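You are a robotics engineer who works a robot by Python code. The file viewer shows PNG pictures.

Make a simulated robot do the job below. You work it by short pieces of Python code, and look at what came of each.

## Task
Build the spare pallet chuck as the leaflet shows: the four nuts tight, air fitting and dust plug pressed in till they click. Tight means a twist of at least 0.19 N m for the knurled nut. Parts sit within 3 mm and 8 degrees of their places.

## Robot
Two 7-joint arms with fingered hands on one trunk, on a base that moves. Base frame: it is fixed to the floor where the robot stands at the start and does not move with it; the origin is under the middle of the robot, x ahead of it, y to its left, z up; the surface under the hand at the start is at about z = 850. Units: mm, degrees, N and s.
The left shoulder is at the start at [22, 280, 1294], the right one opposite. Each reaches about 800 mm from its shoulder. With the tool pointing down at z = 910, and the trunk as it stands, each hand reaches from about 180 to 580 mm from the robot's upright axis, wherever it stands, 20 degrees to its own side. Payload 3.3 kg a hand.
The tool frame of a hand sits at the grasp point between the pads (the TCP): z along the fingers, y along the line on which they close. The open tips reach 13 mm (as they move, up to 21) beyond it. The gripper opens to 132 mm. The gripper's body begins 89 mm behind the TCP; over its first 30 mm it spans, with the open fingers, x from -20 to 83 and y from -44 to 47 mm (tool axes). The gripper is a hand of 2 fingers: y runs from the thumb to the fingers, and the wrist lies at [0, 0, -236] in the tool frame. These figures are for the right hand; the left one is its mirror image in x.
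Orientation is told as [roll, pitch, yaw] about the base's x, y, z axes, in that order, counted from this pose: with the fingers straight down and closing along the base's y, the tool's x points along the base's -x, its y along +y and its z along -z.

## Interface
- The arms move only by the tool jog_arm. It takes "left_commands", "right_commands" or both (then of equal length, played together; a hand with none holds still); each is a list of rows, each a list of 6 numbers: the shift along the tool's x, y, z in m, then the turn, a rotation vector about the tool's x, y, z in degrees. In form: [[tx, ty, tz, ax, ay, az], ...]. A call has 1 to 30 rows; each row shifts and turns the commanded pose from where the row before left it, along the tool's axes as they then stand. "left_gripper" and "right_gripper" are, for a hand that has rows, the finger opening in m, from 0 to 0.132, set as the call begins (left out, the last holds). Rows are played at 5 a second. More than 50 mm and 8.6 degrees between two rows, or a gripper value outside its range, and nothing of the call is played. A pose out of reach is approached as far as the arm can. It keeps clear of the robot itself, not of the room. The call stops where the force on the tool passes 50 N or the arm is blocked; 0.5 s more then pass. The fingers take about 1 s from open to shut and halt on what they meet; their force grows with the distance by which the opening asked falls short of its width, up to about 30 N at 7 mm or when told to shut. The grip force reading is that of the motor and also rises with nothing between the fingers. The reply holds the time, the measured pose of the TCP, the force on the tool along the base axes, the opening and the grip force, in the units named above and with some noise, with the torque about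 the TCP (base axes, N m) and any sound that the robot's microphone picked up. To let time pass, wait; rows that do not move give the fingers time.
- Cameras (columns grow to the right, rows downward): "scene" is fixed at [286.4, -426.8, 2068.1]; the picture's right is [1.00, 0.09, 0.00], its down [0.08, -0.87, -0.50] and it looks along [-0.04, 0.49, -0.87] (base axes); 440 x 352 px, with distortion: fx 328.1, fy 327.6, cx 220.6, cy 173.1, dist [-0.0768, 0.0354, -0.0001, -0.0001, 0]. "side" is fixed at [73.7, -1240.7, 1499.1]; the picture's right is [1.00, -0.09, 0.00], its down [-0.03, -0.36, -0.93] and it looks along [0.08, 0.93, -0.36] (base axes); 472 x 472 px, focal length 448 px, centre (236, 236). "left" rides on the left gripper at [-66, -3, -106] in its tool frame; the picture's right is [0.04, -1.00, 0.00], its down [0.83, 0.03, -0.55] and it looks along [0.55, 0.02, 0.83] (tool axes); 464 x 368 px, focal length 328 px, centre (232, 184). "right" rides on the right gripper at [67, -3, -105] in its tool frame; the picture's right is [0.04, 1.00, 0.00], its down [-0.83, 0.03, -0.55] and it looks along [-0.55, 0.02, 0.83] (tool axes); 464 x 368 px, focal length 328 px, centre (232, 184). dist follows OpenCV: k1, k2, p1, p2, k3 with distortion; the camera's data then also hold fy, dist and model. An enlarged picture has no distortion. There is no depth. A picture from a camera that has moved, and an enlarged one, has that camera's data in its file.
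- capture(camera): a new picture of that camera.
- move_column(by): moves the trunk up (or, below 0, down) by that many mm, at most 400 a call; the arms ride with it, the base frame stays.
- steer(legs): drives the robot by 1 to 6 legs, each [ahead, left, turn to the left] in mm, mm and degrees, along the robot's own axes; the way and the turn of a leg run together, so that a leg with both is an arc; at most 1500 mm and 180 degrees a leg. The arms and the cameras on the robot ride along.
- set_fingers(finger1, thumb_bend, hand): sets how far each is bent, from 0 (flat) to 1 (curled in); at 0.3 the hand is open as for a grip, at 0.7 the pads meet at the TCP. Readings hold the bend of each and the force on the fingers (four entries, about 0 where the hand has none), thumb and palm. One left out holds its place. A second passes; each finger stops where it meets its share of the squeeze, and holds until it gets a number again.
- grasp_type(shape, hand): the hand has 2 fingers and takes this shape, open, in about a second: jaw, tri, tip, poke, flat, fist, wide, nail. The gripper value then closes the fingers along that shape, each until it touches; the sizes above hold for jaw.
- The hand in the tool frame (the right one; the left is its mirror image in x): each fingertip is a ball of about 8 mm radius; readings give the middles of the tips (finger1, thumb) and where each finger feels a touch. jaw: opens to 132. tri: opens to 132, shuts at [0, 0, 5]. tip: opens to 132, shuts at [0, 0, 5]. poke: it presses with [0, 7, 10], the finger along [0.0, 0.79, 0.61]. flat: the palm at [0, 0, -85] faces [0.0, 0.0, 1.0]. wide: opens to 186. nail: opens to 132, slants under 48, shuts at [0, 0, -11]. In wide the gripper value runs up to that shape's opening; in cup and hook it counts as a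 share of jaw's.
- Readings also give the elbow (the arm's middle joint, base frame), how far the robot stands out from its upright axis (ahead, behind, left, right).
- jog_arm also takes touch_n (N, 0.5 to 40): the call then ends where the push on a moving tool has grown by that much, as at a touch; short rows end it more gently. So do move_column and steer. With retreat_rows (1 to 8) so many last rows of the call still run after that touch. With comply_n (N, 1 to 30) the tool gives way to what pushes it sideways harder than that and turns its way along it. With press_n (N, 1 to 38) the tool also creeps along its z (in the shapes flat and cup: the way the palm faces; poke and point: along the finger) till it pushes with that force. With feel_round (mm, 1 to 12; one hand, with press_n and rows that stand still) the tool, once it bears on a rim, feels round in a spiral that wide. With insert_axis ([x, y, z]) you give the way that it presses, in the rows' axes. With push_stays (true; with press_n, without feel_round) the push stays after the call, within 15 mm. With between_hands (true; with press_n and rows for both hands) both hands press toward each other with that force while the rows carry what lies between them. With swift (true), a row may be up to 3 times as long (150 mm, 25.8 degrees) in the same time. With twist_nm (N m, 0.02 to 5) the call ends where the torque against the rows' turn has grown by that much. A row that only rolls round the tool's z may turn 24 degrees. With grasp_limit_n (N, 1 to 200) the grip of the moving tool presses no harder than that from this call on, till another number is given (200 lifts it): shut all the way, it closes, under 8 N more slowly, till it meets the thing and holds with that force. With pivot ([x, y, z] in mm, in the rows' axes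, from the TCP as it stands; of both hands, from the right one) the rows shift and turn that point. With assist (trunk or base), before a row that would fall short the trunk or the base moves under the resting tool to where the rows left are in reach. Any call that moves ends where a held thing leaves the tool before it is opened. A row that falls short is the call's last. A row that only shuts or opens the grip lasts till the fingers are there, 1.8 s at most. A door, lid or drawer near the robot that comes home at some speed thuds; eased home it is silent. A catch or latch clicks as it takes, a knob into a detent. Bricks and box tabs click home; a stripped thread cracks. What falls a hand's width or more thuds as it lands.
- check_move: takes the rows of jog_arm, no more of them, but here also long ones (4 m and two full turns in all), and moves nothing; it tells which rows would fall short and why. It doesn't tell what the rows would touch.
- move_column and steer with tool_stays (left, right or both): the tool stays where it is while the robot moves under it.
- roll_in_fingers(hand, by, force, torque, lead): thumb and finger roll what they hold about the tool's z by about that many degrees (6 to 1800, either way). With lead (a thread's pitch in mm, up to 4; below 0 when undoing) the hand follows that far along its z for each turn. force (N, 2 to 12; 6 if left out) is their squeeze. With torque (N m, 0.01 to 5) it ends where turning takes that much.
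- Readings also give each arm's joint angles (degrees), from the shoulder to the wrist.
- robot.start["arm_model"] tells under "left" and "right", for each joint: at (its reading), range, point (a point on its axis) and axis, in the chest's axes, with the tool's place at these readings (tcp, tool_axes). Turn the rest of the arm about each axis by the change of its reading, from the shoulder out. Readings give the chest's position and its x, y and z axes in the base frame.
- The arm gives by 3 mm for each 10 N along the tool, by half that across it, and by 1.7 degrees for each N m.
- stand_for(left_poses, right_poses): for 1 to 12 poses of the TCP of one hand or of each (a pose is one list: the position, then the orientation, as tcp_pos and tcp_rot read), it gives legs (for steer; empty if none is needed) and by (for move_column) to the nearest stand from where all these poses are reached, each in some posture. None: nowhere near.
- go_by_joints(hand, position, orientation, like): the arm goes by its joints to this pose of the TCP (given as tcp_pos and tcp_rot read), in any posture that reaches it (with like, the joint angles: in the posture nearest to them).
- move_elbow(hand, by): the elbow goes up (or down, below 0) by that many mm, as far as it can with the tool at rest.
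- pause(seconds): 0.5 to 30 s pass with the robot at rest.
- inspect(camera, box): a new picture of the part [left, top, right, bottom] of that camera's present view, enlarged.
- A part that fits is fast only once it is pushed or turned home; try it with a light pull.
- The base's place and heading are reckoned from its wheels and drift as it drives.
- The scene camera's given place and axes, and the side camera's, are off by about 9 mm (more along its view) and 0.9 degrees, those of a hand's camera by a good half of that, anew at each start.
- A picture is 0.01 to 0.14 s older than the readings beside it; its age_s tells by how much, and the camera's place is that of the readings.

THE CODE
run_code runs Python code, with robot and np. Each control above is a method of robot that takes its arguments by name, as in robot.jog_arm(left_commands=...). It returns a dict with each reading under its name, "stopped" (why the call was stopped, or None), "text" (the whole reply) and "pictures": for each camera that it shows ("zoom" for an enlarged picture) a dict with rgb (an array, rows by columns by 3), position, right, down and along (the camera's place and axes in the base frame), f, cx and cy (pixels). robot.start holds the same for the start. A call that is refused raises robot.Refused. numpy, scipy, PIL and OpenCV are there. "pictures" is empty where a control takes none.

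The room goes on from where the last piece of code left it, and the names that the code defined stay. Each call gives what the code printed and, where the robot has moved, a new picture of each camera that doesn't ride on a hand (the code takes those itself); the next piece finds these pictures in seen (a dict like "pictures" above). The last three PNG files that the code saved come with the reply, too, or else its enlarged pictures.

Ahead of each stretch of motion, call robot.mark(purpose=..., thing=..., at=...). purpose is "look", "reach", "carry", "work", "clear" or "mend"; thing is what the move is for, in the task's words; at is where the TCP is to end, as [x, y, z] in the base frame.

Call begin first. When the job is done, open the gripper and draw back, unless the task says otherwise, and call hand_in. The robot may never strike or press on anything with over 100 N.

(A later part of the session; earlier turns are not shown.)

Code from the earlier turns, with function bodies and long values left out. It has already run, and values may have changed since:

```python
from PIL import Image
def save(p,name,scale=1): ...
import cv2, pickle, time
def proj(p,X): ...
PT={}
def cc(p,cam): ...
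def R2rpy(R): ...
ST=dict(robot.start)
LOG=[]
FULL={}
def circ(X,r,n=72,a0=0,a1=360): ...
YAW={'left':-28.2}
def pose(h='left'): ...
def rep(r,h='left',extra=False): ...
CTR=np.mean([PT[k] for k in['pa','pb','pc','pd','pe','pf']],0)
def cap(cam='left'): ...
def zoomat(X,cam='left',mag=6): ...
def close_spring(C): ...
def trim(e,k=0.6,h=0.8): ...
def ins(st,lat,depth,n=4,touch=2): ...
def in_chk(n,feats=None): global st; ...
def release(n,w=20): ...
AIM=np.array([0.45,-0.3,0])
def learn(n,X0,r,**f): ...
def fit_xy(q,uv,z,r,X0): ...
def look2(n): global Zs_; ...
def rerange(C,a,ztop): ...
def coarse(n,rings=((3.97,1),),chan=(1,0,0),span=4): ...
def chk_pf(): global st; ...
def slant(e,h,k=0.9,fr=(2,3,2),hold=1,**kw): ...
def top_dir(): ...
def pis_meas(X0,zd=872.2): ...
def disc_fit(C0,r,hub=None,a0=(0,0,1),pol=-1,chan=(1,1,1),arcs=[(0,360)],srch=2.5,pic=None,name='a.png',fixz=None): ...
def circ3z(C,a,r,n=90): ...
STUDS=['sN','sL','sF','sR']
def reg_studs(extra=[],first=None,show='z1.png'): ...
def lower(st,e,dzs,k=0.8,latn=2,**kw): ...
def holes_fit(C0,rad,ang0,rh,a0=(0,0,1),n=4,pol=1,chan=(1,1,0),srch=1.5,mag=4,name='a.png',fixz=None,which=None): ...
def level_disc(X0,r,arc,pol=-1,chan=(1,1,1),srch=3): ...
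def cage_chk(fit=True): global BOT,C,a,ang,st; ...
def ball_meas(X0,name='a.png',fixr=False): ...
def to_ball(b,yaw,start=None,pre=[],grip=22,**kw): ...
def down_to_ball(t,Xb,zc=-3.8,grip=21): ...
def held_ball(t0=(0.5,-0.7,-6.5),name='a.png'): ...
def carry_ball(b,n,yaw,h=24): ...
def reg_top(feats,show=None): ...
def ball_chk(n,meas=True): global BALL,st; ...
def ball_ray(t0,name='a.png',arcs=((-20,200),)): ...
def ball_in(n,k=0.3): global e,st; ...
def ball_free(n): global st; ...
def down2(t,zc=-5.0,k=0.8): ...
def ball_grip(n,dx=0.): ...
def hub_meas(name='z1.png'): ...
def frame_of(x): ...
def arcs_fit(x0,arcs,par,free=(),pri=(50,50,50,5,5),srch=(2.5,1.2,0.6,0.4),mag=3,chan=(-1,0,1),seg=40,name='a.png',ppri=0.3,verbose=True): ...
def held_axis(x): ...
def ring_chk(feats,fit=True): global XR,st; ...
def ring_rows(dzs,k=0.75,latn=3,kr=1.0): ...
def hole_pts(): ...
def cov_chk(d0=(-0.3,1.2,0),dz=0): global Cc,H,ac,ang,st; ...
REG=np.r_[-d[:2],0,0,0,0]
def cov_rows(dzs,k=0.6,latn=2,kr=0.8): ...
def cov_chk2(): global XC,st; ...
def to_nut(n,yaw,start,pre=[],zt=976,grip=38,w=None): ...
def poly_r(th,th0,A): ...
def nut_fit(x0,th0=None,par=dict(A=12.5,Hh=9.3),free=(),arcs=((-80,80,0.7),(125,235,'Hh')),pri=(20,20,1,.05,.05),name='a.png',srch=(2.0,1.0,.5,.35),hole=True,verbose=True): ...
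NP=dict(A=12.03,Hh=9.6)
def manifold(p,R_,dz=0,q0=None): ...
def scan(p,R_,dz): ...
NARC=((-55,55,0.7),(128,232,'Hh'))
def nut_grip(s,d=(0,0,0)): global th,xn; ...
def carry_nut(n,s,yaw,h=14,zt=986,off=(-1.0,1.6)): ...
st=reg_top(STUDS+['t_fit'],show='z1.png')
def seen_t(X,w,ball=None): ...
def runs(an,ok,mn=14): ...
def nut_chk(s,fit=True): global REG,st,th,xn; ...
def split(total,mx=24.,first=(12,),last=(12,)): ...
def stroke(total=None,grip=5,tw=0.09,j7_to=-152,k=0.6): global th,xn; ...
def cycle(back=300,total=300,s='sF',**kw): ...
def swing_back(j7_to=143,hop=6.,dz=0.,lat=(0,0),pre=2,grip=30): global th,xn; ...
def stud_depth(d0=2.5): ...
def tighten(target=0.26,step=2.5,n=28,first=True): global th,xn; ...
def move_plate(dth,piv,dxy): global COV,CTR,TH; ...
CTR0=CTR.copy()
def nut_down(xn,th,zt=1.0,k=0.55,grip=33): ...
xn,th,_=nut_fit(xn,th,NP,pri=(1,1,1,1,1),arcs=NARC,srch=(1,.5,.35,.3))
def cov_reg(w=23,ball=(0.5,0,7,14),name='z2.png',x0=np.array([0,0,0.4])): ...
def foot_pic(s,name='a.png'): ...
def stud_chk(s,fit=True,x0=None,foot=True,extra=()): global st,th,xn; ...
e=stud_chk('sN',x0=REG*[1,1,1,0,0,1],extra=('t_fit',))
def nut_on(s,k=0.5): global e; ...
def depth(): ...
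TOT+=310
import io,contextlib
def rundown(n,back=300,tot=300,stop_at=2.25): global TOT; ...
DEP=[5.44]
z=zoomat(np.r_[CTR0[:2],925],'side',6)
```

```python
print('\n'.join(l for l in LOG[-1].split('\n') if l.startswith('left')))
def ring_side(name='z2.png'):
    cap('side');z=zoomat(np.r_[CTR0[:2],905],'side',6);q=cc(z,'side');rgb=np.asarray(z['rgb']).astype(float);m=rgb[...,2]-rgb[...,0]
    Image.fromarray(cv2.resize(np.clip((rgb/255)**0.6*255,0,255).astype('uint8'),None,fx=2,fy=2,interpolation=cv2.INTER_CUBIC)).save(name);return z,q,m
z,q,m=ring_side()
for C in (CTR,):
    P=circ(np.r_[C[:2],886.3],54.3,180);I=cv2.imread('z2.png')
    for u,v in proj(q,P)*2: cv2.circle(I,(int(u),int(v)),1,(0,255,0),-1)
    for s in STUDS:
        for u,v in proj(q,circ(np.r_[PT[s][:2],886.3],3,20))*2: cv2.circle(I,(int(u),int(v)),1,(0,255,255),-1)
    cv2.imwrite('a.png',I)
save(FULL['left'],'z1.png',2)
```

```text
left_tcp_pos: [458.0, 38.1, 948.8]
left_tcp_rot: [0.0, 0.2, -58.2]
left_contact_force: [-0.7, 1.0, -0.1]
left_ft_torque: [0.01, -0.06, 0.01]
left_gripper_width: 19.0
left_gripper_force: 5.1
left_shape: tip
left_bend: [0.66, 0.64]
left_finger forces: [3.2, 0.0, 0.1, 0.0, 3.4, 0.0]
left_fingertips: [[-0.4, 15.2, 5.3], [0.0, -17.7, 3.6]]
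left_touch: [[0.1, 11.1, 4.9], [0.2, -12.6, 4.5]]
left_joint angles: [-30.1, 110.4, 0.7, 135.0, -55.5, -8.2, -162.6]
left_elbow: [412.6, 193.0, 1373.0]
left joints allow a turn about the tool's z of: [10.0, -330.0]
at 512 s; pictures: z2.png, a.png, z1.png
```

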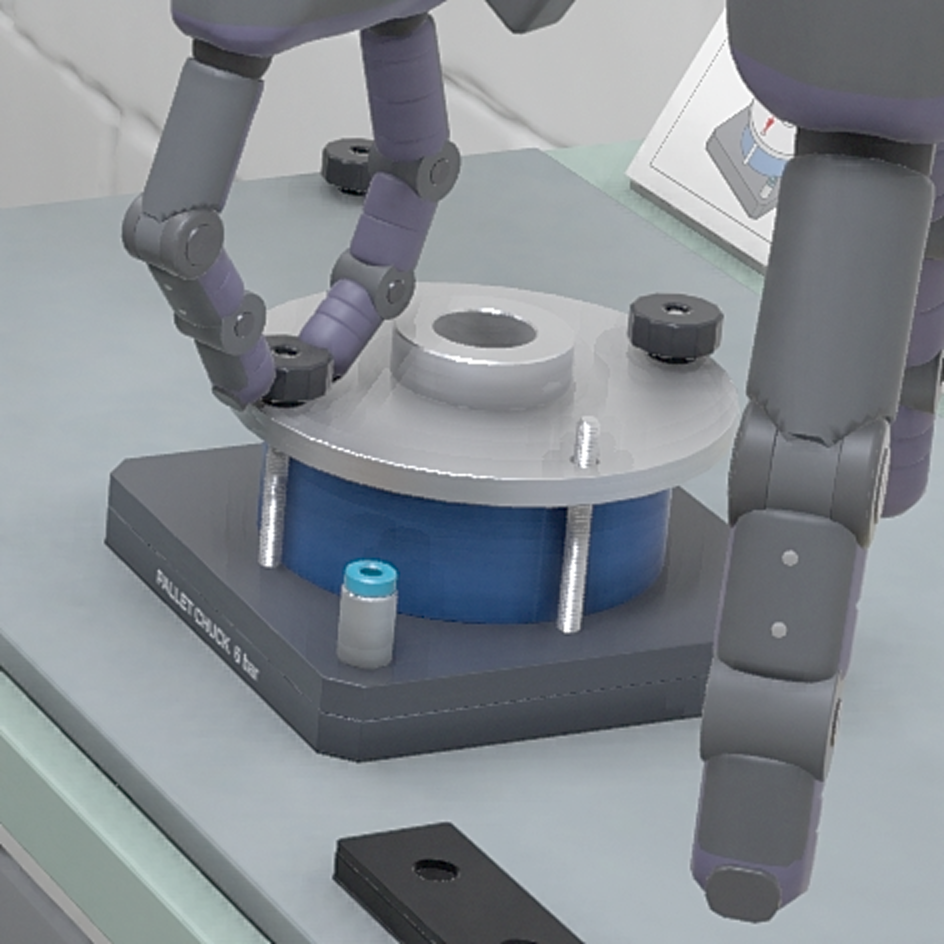

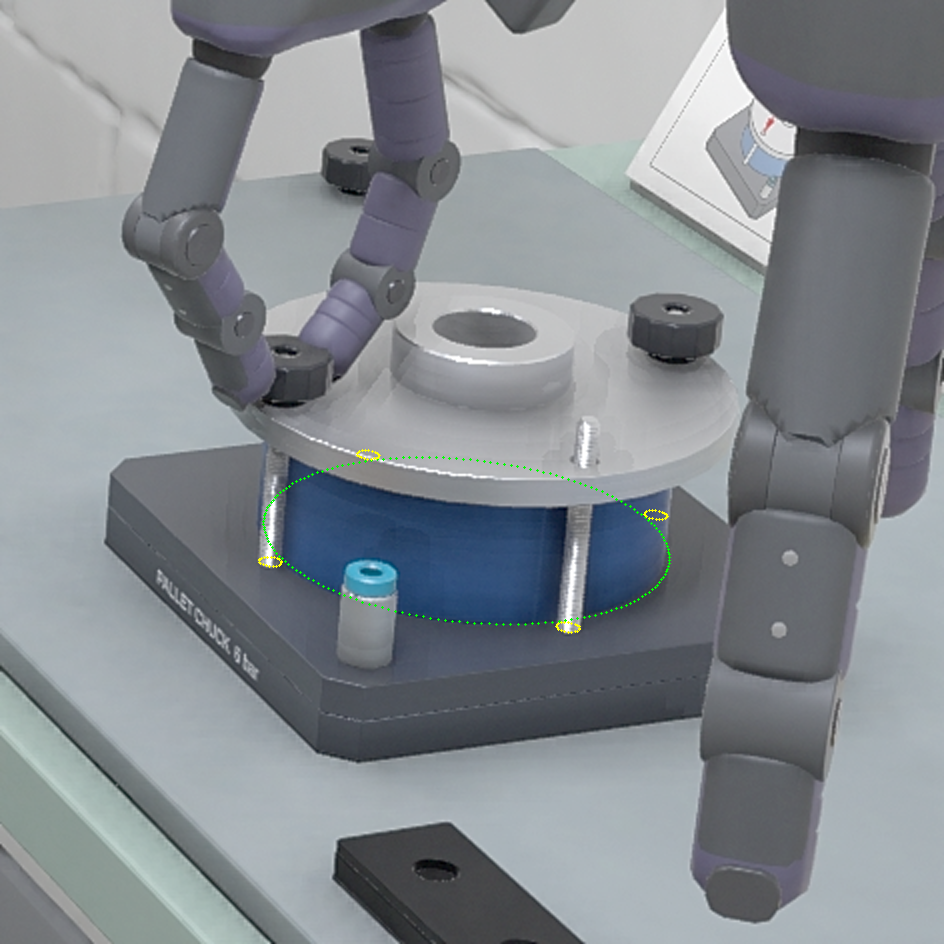

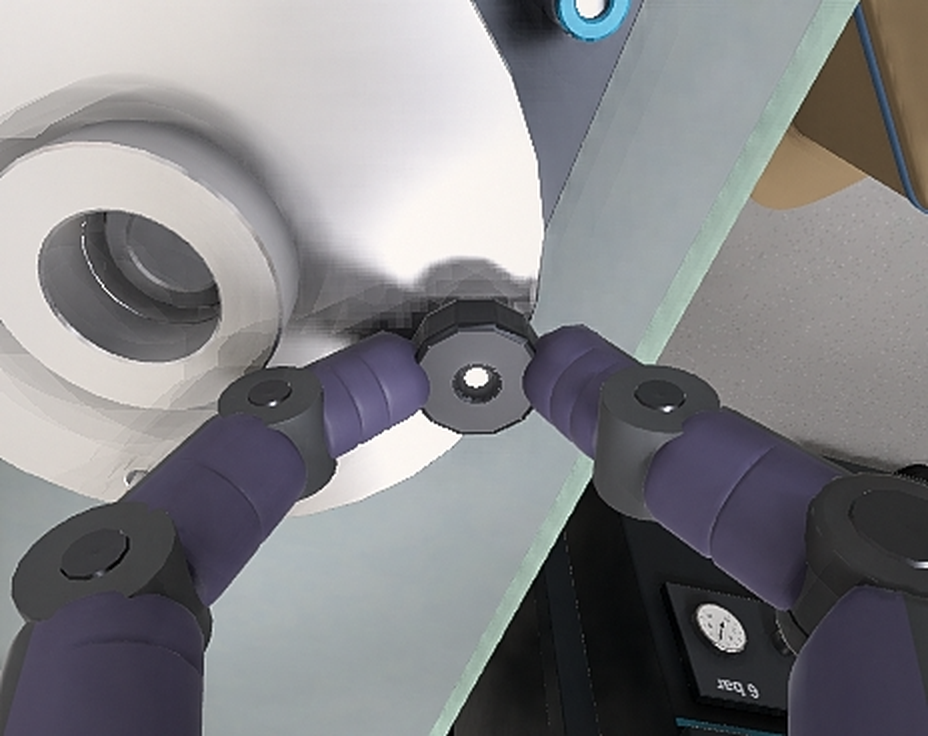

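```python
def last_stroke(back=300,fast=None,zt=1.0):
    global xn,th
    r=swing_back(j7_to=ST['left_joint angles'][6]+back,dz=float(np.clip(xn[2]-zt,-1,1.3))*0.8,pre=2)
    d_=xn[:3]-[AIM[0],AIM[1],zt];d_[:2]*=0.6*(np.linalg.norm(d_[:2])>0.7);d_[2]*=0.7*(abs(d_[2])>0.4);print(d_)
    r=rep(robot.jog_arm(left_commands=[[float(v/1000) for v in d_]+[0,0,0],[0.]*6],left_gripper=0.0,grasp_limit_n=7))
    if fast is None: fast=max(0,(DEP[0]-1.8)*360-95)
    A=(list(split(fast,first=(8,),last=(12,))) if fast>35 else [4.])+[8.]*18;A=A[:30];y0=R2rpy(pose()[1])[2]
    r=rep(robot.jog_arm(left_commands=[[0,0,0,0,0,float(a_)] for a_ in A],twist_nm=0.1))
    done=(y0-R2rpy(pose()[1])[2]+20)%360-20;YAW['left']-=done;print('   turned',round(done),'of',round(sum(A)),'yaw',round(YAW['left']),r['left_joint angles'])
    p,R_=pose();a=R_.T@[0,0,-1.]
    xn,th,_=nut_fit(np.r_[AIM[:2],1.0,np.degrees(a[:2])],None,NP,pri=(3,3,2,.1,.1),arcs=NARC,srch=(2.5,1.2,.5,.35,.3));DEP[0]=stud_depth(2);return r
r=last_stroke()
cap('side');z=zoomat(np.r_[CTR0[:2],925],'side',6);save(z,'z2.png',2)
```

```text
t 516.7 stop None | cam-tcp [455.4  35.7 948.7] [  -0.    -0.1 -119.3] read [457.7, 38.4, 947.1] | F [0.0, -0.6, -0.2] T [0.0, 0.0, 0.01] | w 31.1 gf 0.0 tips [[-0.2, 23.1, 4.8], [0.1, -22.6, 4.1]] ff [0.1, 0.0, 0.0, 0.0, 0.0, 0.0]
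   back 299 q [-30.8, 106.8, 4.3, 134.9, -59.9, -8.4, 135.8]
  nut top in tool [ 0.88 -1.04  1.18  0.12  0.01] flat at -0.0 {} med 0.022
[ 0.2558042  -0.44181852  0.        ]
t 518.4 stop None | cam-tcp [455.6  36.6 949.6] [  -0.    -0.1 -119.4] read [456.1, 40.1, 946.7] | F [-0.2, -2.4, -0.5] T [-0.03, -0.03, 0.05] | w 16.7 gf 3.2 tips [[-0.2, 17.1, 4.5], [-0.1, -16.1, 4.2]] ff [3.1, 0.0, 0.0, 0.1, 2.2, 0.0]
   >> left_touch: [[0.3, 12.7, 4.7], [-0.7, -12.3, 3.7]]
t 521.9 stop stopped in row 12 (left hand): the torque grew by the amount asked; the commanded pose is now the measured one | cam-tcp [455.6  39.9 950.2] [ 0.3 -0.  83.7] read [457.6, 41.2, 947.8] | F [1.3, 1.2, -0.6] T [0.02, 0.0, 0.04] | w 16.6 gf 6.7 tips [[0.2, 15.7, 4.6], [-0.1, -16.1, 4.2]] ff [5.7, 0.0, 0.1, 0.1, 7.2, 0.0]
   >> left_touch: [[0.7, 11.5, 5.2], [0.8, -12.1, 4.0]]
   >> stopped in row 12 (left hand): the torque grew by the amount asked; the commanded pose is now the measured one
   turned 157 of 266 yaw 83 [-29.1, 108.5, 0.8, 134.9, -57.4, -8.2, -21.5]
  nut top in tool [ 3.2  -0.71  1.5   0.   -0.28] flat at -7.1 {} med 0.018
  stud top below nut top 2.05 (e 0.011)
at 522 s; pictures: scene, side, z1.png, a.png, z2.png
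```

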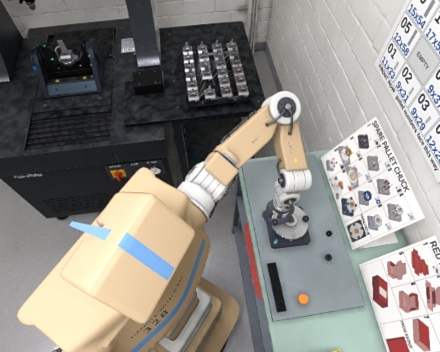

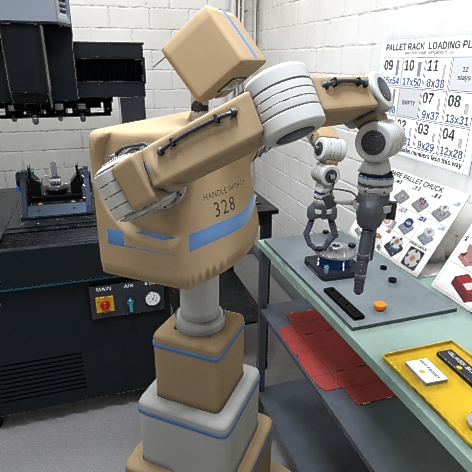

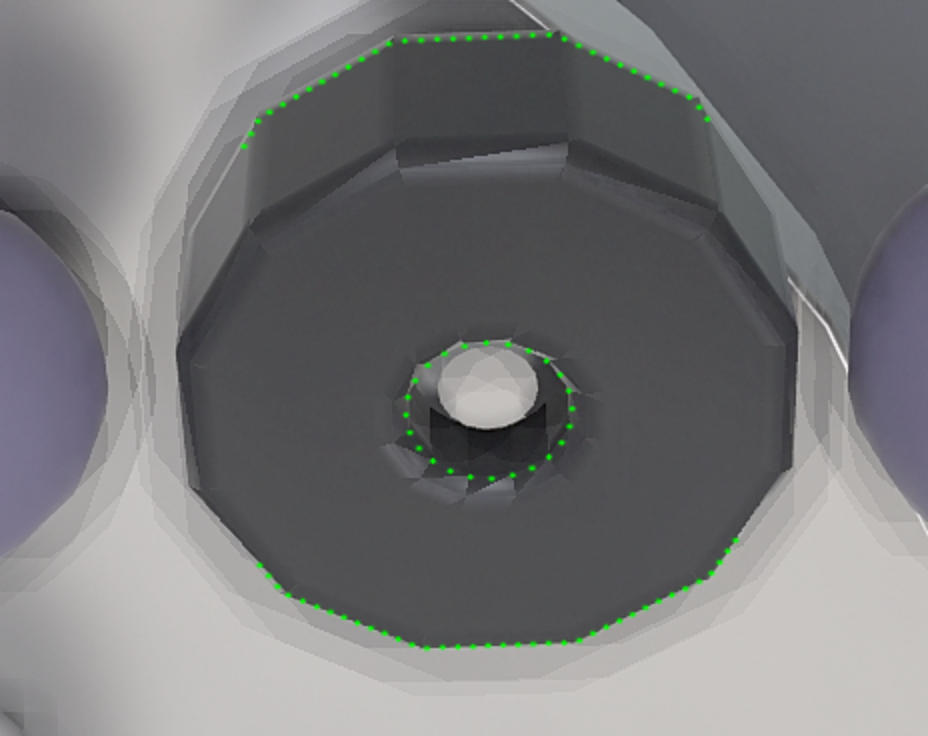

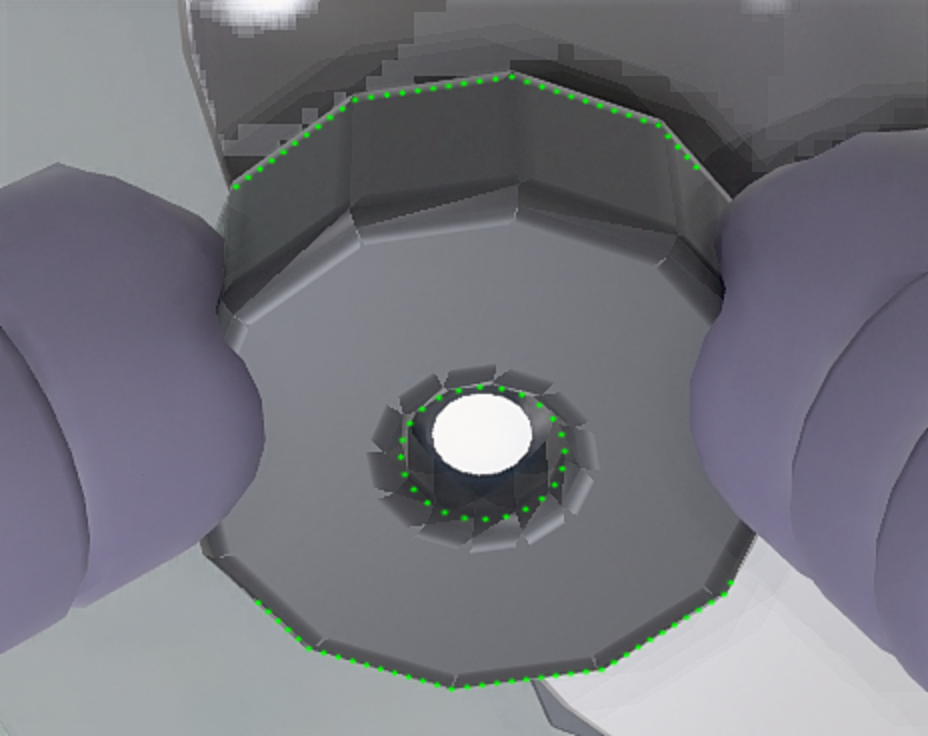

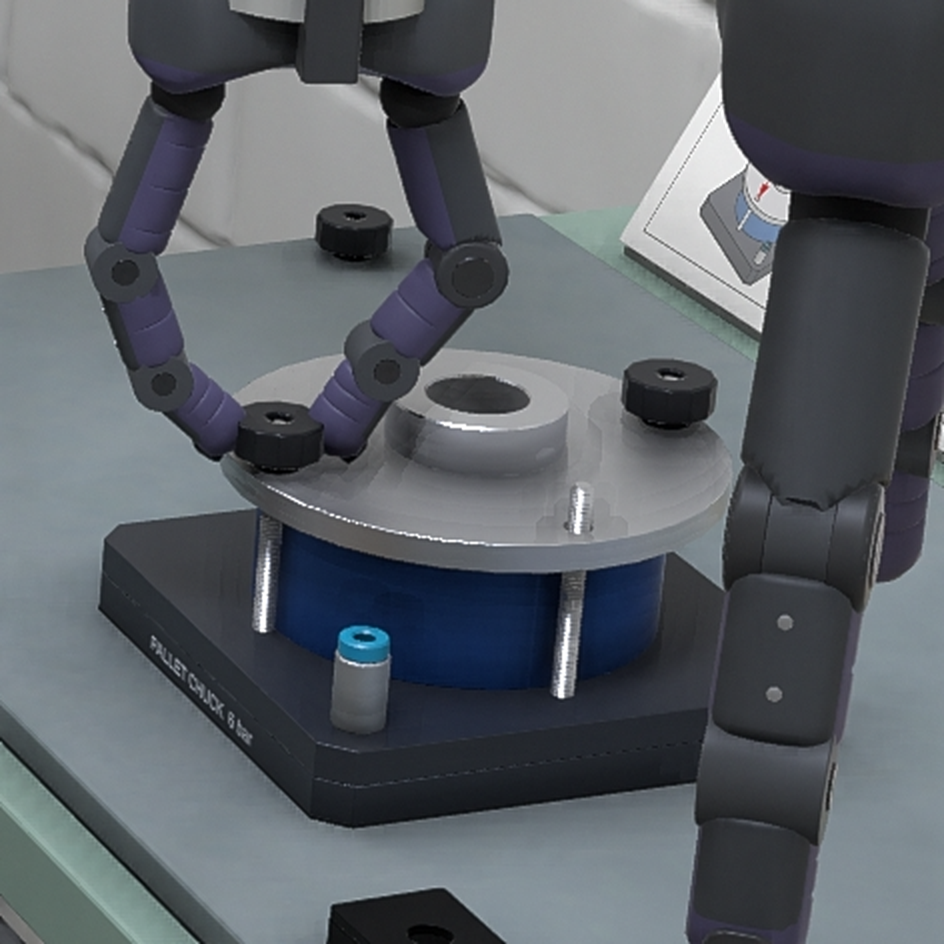

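```python
def recentre(k=0.7,zt=1.0,grip=28):
    global xn,th
    d_=(xn[:3]-[AIM[0],AIM[1],zt])*k
    r=rep(robot.jog_arm(left_commands=[[0.]*6]+[[float(v/2000) for v in d_]+[0,0,float(th/2)]]*2+[[0.]*6],left_gripper=grip/1000));YAW['left']-=th
    p,R_=pose();a=R_.T@[0,0,-1.]
    xn,th,_=nut_fit(np.r_[AIM[:2],1.0,np.degrees(a[:2])],0.,NP,pri=(3,3,2,.1,.1),arcs=NARC,srch=(2.5,1.2,.5,.35,.3))
recentre()
```

```text
t 523.5 stop None | cam-tcp [456.3  37.6 949. ] [ 0.2  0.1 90.9] read [456.6, 37.7, 947.3] | F [0.4, -0.1, 0.2] T [-0.03, 0.0, 0.02] | w 27.4 gf 0.3 tips [[-0.4, 22.4, 5.1], [0.2, -21.6, 4.6]] ff [0.0, 0.0, 0.1, 0.0, 0.1, 0.0]
  nut top in tool [ 0.11 -0.36  0.55 -0.07 -0.23] flat at -0.7 {} med 0.017
at 523 s; pictures: scene, side, a.png
```

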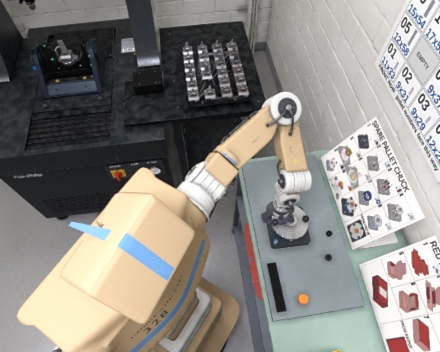

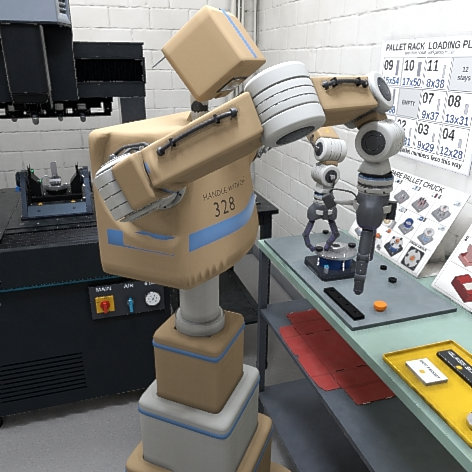

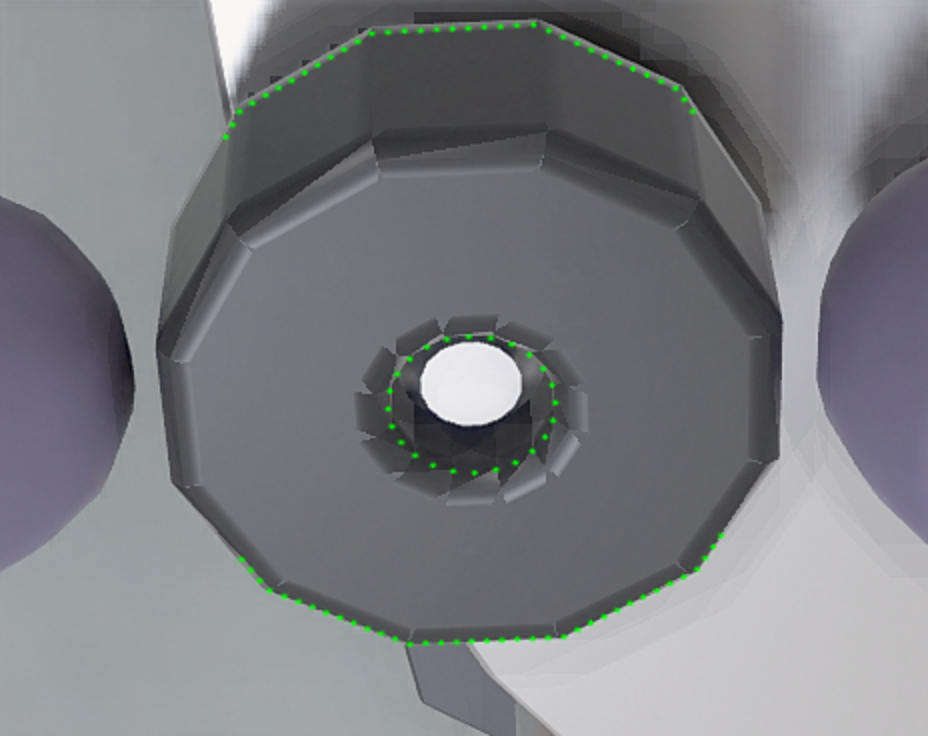

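```python
r=rep(robot.jog_arm(left_commands=[[0.]*6]*2,left_gripper=0.0,grasp_limit_n=18))
ST['left_ft_torque']=[0,0,0.0]
r=tighten(0.24,step=4.5,n=26,first=False);stud_depth(1.9)
cap('side');z=zoomat(np.r_[CTR0[:2],925],'side',6);save(z,'z2.png',2)
```

```text
t 525.0 stop None | cam-tcp [456.7  37.6 948.8] [ 0.3  0.  90.9] read [456.9, 37.6, 947.1] | F [0.2, 0.4, 0.7] T [-0.02, 0.02, 0.09] | w 16.9 gf 17.6 tips [[0.1, 15.2, 4.8], [-0.2, -15.1, 3.8]] ff [15.5, 0.0, 0.0, 0.1, 15.3, 0.0]
   >> left_mean force: [0.02, 0.14, 0.23]
   >> left_touch: [[0.5, 11.0, 5.4], [0.6, -10.6, 3.7]]
t 534.2 stop None | cam-tcp [452.3  39.3 950.1] [ -0.1   0.8 -25.8] read [451.6, 39.7, 947.3] | F [-11.2, 4.5, -0.4] T [0.04, 0.04, 0.16] | w 16.6 gf 18.6 tips [[0.5, 14.4, 4.2], [-0.2, -15.1, 3.8]] ff [18.4, 0.1, 0.1, 0.0, 14.5, 0.1]
   >> left_touch: [[-1.6, 11.1, 3.6], [-0.6, -11.3, 3.6]]
  nut top in tool [ 0.19 -0.09  2.85 -0.79  0.06] flat at -6.8 {} med 0.066
   T0 0.0 hand turned 116.6 nut turned 110.6 T [0.04, 0.04, 0.16]
  stud top below nut top 2.69 (e 0.155)
at 534 s; pictures: scene, side, a.png, z2.png
```

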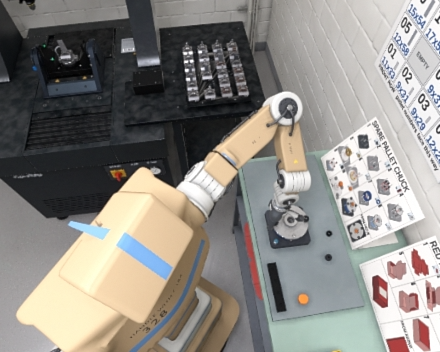

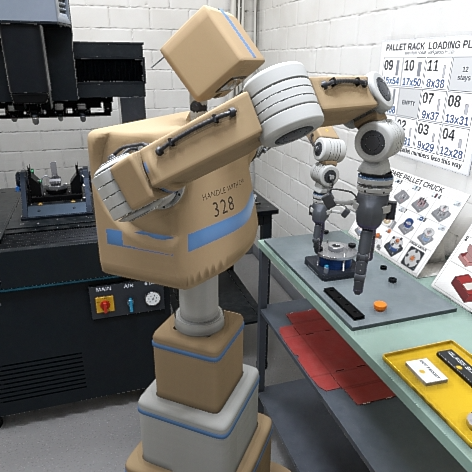

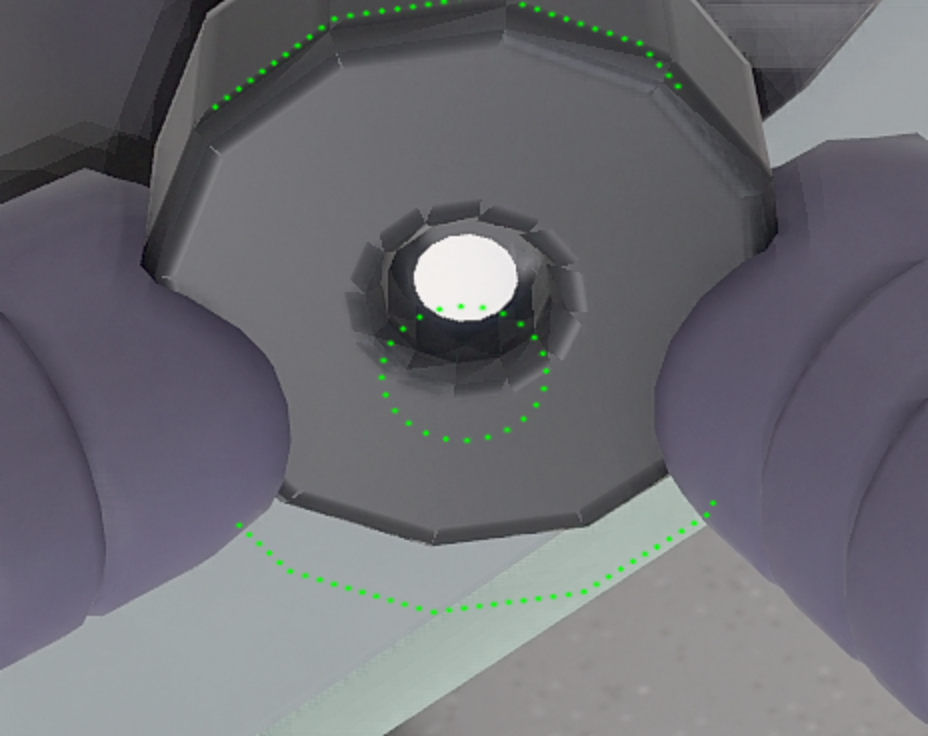

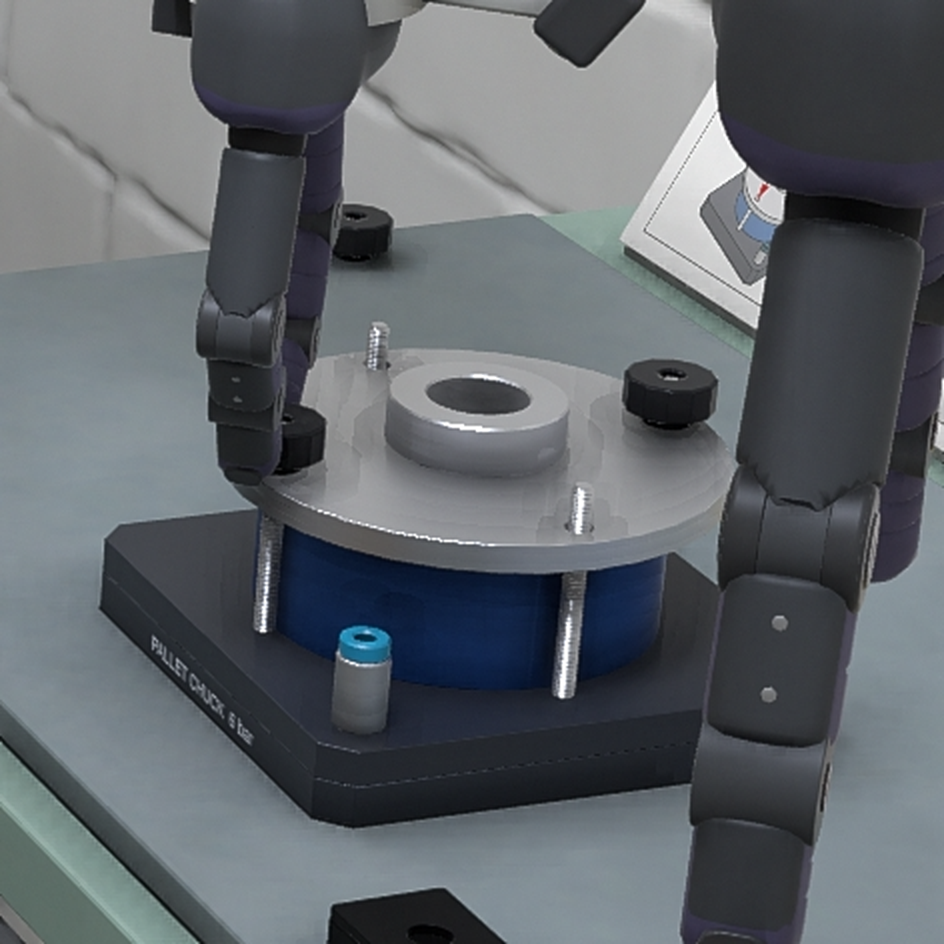

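```python
p,R_=pose();a=R_.T@[0,0,-1.]
xn,th,_=nut_fit(np.r_[-4.6,-0.1,1.5,np.degrees(a[:2])],None,NP,pri=(3,3,2,.1,.1),arcs=((-35,35,0.7),(128,232,'Hh')),srch=(2.5,1.2,.5,.35,.3));stud_depth(1.9)
print('\n'.join(l for l in LOG[-1].split('\n') if not l.startswith('right')))
```

```text
nut top in tool [-4.72 -0.34  1.09 -0.79  0.06] flat at -6.4 {} med 0.014
  stud top below nut top 1.93 (e 0.011)
t: 534.2
left_tcp_pos: [451.6, 39.7, 947.3]
left_tcp_rot: [-0.2, 0.7, -25.7]
left_contact_force: [-11.2, 4.5, -0.4]
left_ft_torque: [0.04, 0.04, 0.16]
left_gripper_width: 16.6
left_gripper_force: 18.6
left_shape: tip
left_bend: [0.66, 0.65]
left_finger forces: [18.4, 0.1, 0.1, 0.0, 14.5, 0.1]
left_fingertips: [[0.5, 14.4, 4.2], [-0.2, -15.1, 3.8]]
left_touch: [[-1.6, 11.1, 3.6], [-0.6, -11.3, 3.6]]
left_joint angles: [-30.0, 110.3, 0.0, 134.9, -55.2, -7.8, -130.6]
left_elbow: [412.5, 195.7, 1375.9]
left joints allow a turn about the tool's z of: [40.0, -300.0]
trunk travel left (down, up): [-580.0, 181.0]
robot x, y, heading: [72.5, -254.1, -27.1]
stands out: [442.0, 303.0, 630.0, 338.0]
chest position: [75.4, -252.6, 1298.2]
chest axes: [[0.8889, -0.4581, -0.0082], [0.4581, 0.8889, -0.0016], [0.008, -0.0023, 1.0]]
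at 534 s; pictures: a.png
```

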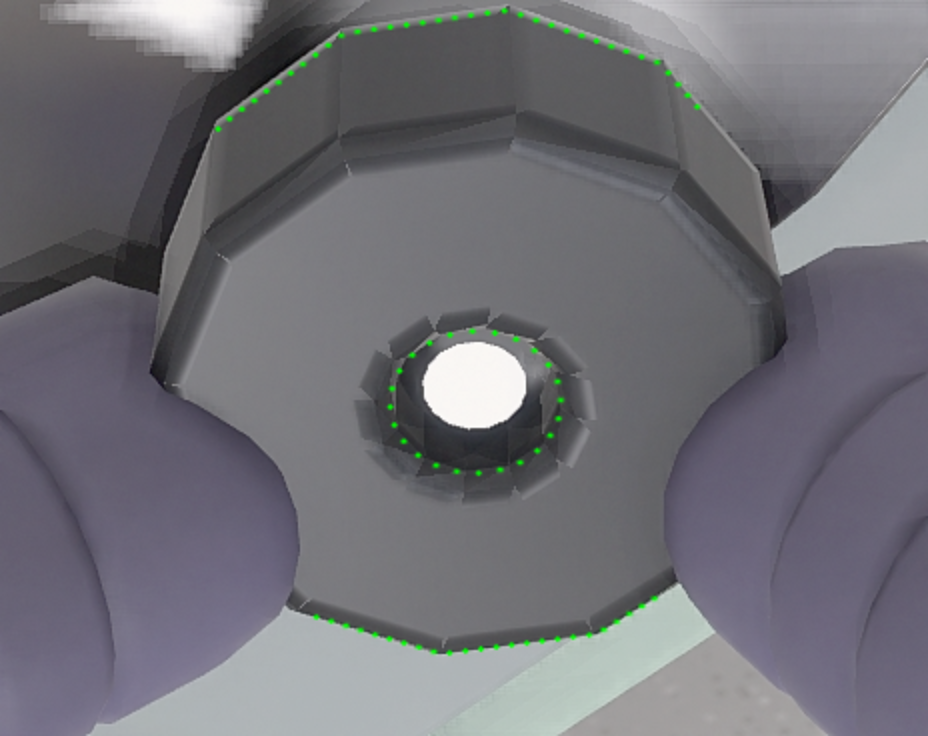

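```python
r=cap('left');p,R_=pose();print(p,R2rpy(R_),xn,th,ST['left_joint angles'])
a=R_.T@[0,0,-1.]
xn,th,_=nut_fit(np.r_[xn[:3],np.degrees(a[:2])],None,NP,pri=(3,3,2,.1,.1),arcs=NARC,srch=(2.5,1.2,.5,.35,.3))
print(stud_depth(2));print(LOG[-1]);print(LOG[-2])
```

```text
[452.29981334  39.33879353 950.1153984 ] [ -0.05745615   0.78879165 -25.75164829] [-4.7215473  -0.34203293  1.08697935 -0.79005553  0.05751729] -6.426522134365872 [-30.0, 110.3, 0.0, 134.9, -55.2, -7.8, -130.6]
  nut top in tool [-4.72 -0.33  1.09 -0.79  0.06] flat at -6.4 {} med 0.013
  stud top below nut top 1.93 (e 0.010)
1.928785498807967
t: 534.2
left_tcp_pos: [451.6, 39.7, 947.3]
left_tcp_rot: [-0.2, 0.7, -25.7]
left_contact_force: [-11.2, 4.5, -0.4]
left_ft_torque: [0.04, 0.04, 0.16]
left_gripper_width: 16.6
left_gripper_force: 18.6
left_shape: tip
left_bend: [0.66, 0.65]
left_finger forces: [18.4, 0.1, 0.1, 0.0, 14.5, 0.1]
left_fingertips: [[0.5, 14.4, 4.2], [-0.2, -15.1, 3.8]]
left_touch: [[-1.6, 11.1, 3.6], [-0.6, -11.3, 3.6]]
left_joint angles: [-30.0, 110.3, 0.0, 134.9, -55.2, -7.8, -130.6]
left_elbow: [412.5, 195.7, 1375.9]
right_tcp_pos: [379.3, -520.5, 1137.8]
right_tcp_rot: [-0.1, 0.0, -27.2]
right_contact_force: [-0.6, 0.1, 0.7]
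right_ft_torque: [-0.03, 0.03, -0.02]
right_gripper_width: 131.7
right_gripper_force: 0.1
right_shape: jaw
right_bend: [0.3, 0.3]
right_finger forces: [0.0, 0.0, 0.1, 0.1, 0.0, 0.1]
right_fingertips: [[0.0, 74.3, 4.6], [0.0, -74.0, 5.1]]
right_joint angles: [120.2, 3.8, -103.1, 81.5, -84.1, 31.1, 75.8]
right_elbow: [195.4, -622.6, 1439.3]
left joints allow a turn about the tool's z of: [40.0, -300.0]
trunk travel left (down, up): [-580.0, 181.0]
robot x, y, heading: [72.5, -254.1, -27.1]
stands out: [442.0, 303.0, 630.0, 338.0]
chest position: [75.4, -252.6, 1298.2]
chest axes: [[0.8889, -0.4581, -0.0082], [0.4581, 0.8889, -0.0016], [0.008, -0.0023, 1.0]]
t: 525.0
left_tcp_pos: [456.9, 37.6, 947.1]
left_tcp_rot: [0.2, 0.0, 90.6]
left_contact_force: [0.2, 0.4, 0.7]
left_mean force: [0.02, 0.14, 0.23]
left_ft_torque: [-0.02, 0.02, 0.09]
left_gripper_width: 16.9
left_gripper_force: 17.6
left_shape: tip
left_bend: [0.66, 0.65]
left_finger forces: [15.5, 0.0, 0.0, 0.1, 15.3, 0.0]
left_fingertips: [[0.1, 15.2, 4.8], [-0.2, -15.1, 3.8]]
left_touch: [[0.5, 11.0, 5.4], [0.6, -10.6, 3.7]]
left_joint angles: [-31.1, 109.1, 2.4, 134.9, -56.9, -8.4, -13.8]
left_elbow: [409.8, 195.4, 1365.6]
right_tcp_pos: [380.1, -520.4, 1137.6]
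right_tcp_rot: [-0.2, 0.0, -27.2]
right_contact_force: [-0.1, 0.1, -0.4]
right_mean force: [-0.12, -0.1, -0.07]
right_ft_torque: [-0.01, 0.04, 0.02]
right_gripper_width: 131.7
right_gripper_force: 0.0
right_shape: jaw
right_bend: [0.3, 0.3]
right_finger forces: [0.1, 0.0, 0.1, 0.0, 0.1, 0.0]
right_fingertips: [[0.0, 74.3, 4.6], [0.0, -74.0, 5.1]]
right_joint angles: [120.3, 4.0, -102.8, 82.1, -84.1, 30.9, 76.2]
right_elbow: [193.4, -620.8, 1439.3]
left joints allow a turn about the tool's z of: [160.0, -180.0]
trunk travel left (down, up): [-580.0, 181.0]
robot x, y, heading: [72.6, -254.2, -27.1]
stands out: [443.0, 303.0, 632.0, 338.0]
chest position: [77.1, -253.0, 1298.8]
chest axes: [[0.8888, -0.4583, -0.0099], [0.4583, 0.8888, -0.0021], [0.0097, -0.0026, 0.9999]]
at 534 s; pictures: a.png
```

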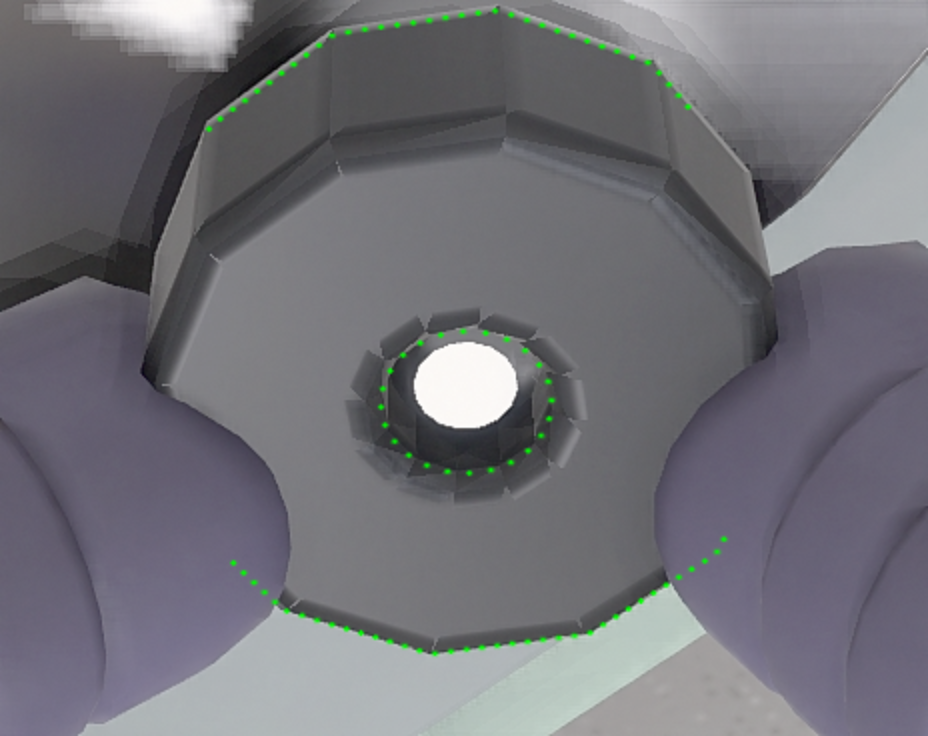

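```python
robot.mark(purpose='work',thing='knurled nut',at=[float(PT['sN'][0]),float(PT['sN'][1]),947.3])
r=swing_back(j7_to=-130.6+66,hop=0.,dz=0.,pre=2,grip=30)
print(YAW,stud_depth(2))
```

```text
t 538.0 stop None | cam-tcp [456.6  38.5 950.4] [ 0.2  0.3 40.6] read [456.0, 39.2, 948.3] | F [0.1, 0.1, -0.2] T [0.01, 0.0, -0.02] | w 31.7 gf 0.1 tips [[0.1, 23.3, 5.3], [0.5, -22.9, 3.9]] ff [0.0, 0.0, 0.1, 0.1, 0.0, 0.1]
   back 66 q [-29.5, 109.1, 0.9, 135.2, -56.6, -8.3, -64.2]
  nut top in tool [-0.31 -0.54  1.87 -0.27 -0.17] flat at -0.6 {} med 0.017
  stud top below nut top 2.18 (e 0.010)
{'left': np.float64(39.77271413286536)} 2.1765677821291867
at 538 s; pictures: scene, side, z1.png
```

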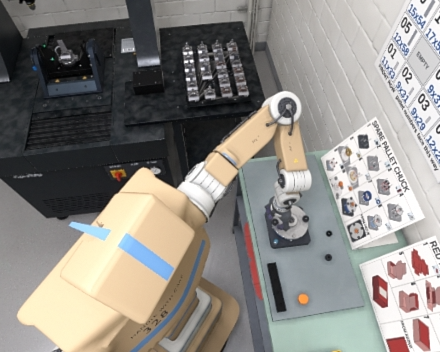

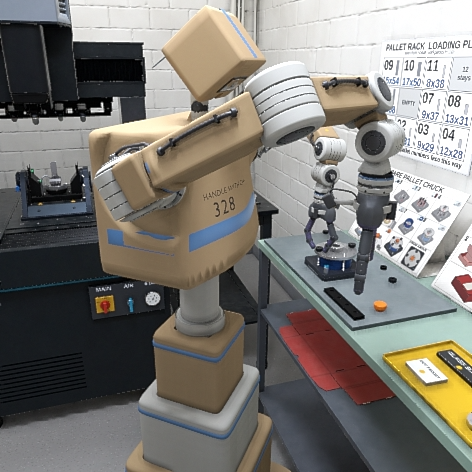

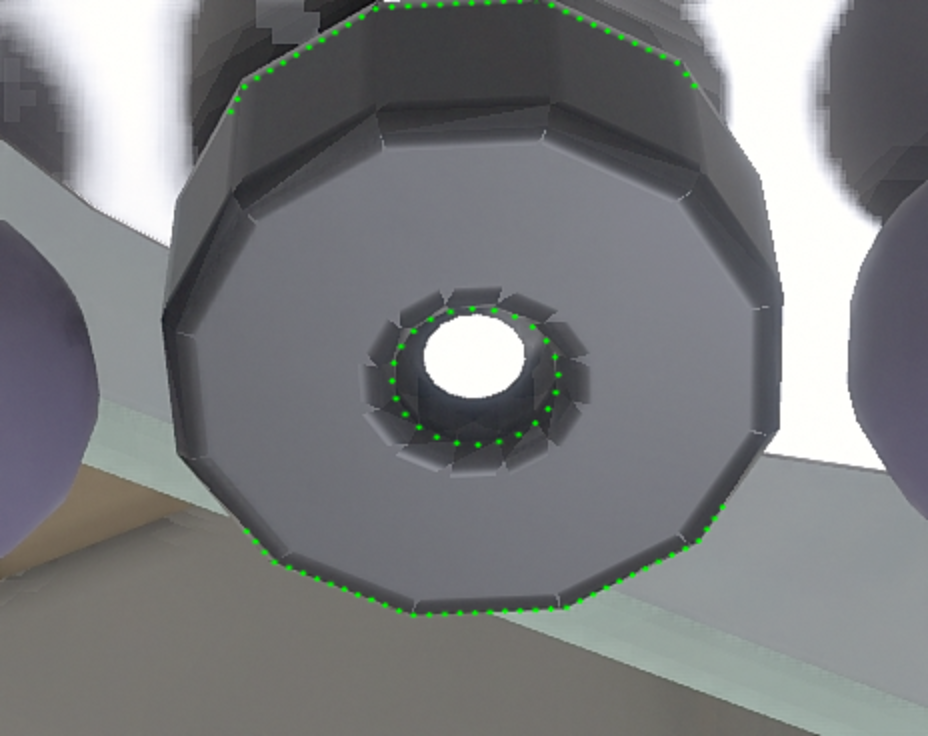

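```python
def nfit(x0=None):
    global xn,th
    p,R_=pose();a=R_.T@[0,0,-1.]
    xn,th,_=nut_fit(np.r_[xn[:3] if x0 is None else x0,np.degrees(a[:2])],None,NP,pri=(3,3,2,.1,.1),arcs=NARC,srch=(2.5,1.2,.5,.35,.3))
d_=(xn[:3]-[AIM[0],AIM[1],1.0])*0.7
r=rep(robot.jog_arm(left_commands=[[float(v/1000) for v in d_]+[0,0,0],[0.]*6,[0.]*6],left_gripper=0.0,grasp_limit_n=18));nfit()
print(stud_depth(2))
if abs(xn[0]-AIM[0])<1.5:
    r=tighten(0.26,step=2.5,n=10,first=False);print(stud_depth(2))
```

```text
t 539.6 stop None | cam-tcp [456.6  36.  948.2] [ 0.1  0.2 40.5] read [458.5, 37.0, 946.3] | F [-1.0, 0.8, -0.6] T [0.02, -0.05, 0.04] | w 21.1 gf 17.9 tips [[0.6, 16.9, 5.2], [-0.1, -15.9, 4.6]] ff [15.6, 0.1, 0.0, 0.0, 15.2, 0.1]
   >> left_mean force: [-0.25, -0.47, -0.07]
   >> left_touch: [[-0.8, 11.6, 4.6], [1.8, -10.7, 4.1]]
  nut top in tool [ 0.9   0.23  0.92 -0.21 -0.11] flat at -0.8 {} med 0.020
  stud top below nut top 1.95 (e 0.010)
1.9473166125709453
t 541.2 stop stopped in row 5 (left hand): the torque grew by the amount asked; the commanded pose is now the measured one | cam-tcp [457.3  37.1 948.7] [ 0.2  0.3 31.1] read [458.3, 36.8, 946.3] | F [1.5, -0.5, -0.6] T [0.02, -0.01, 0.25] | w 20.8 gf 18.8 tips [[0.1, 17.9, 4.7], [-0.5, -17.2, 4.1]] ff [17.4, 0.0, 0.0, 0.0, 18.1, 0.1]
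   >> left_touch: [[-0.9, 12.9, 4.5], [1.1, -10.7, 4.6]]
   >> stopped in row 5 (left hand): the torque grew by the amount asked; the commanded pose is now the measured one
  nut top in tool [ 0.81  0.3   1.04 -0.28 -0.15] flat at -7.0 {} med 0.023
   T0 0.04 hand turned 9.4 nut turned 3.2 T [0.02, -0.01, 0.25]
  stud top below nut top 1.92 (e 0.010)
1.9196205517496088
at 541 s; pictures: scene, side, a.png
```

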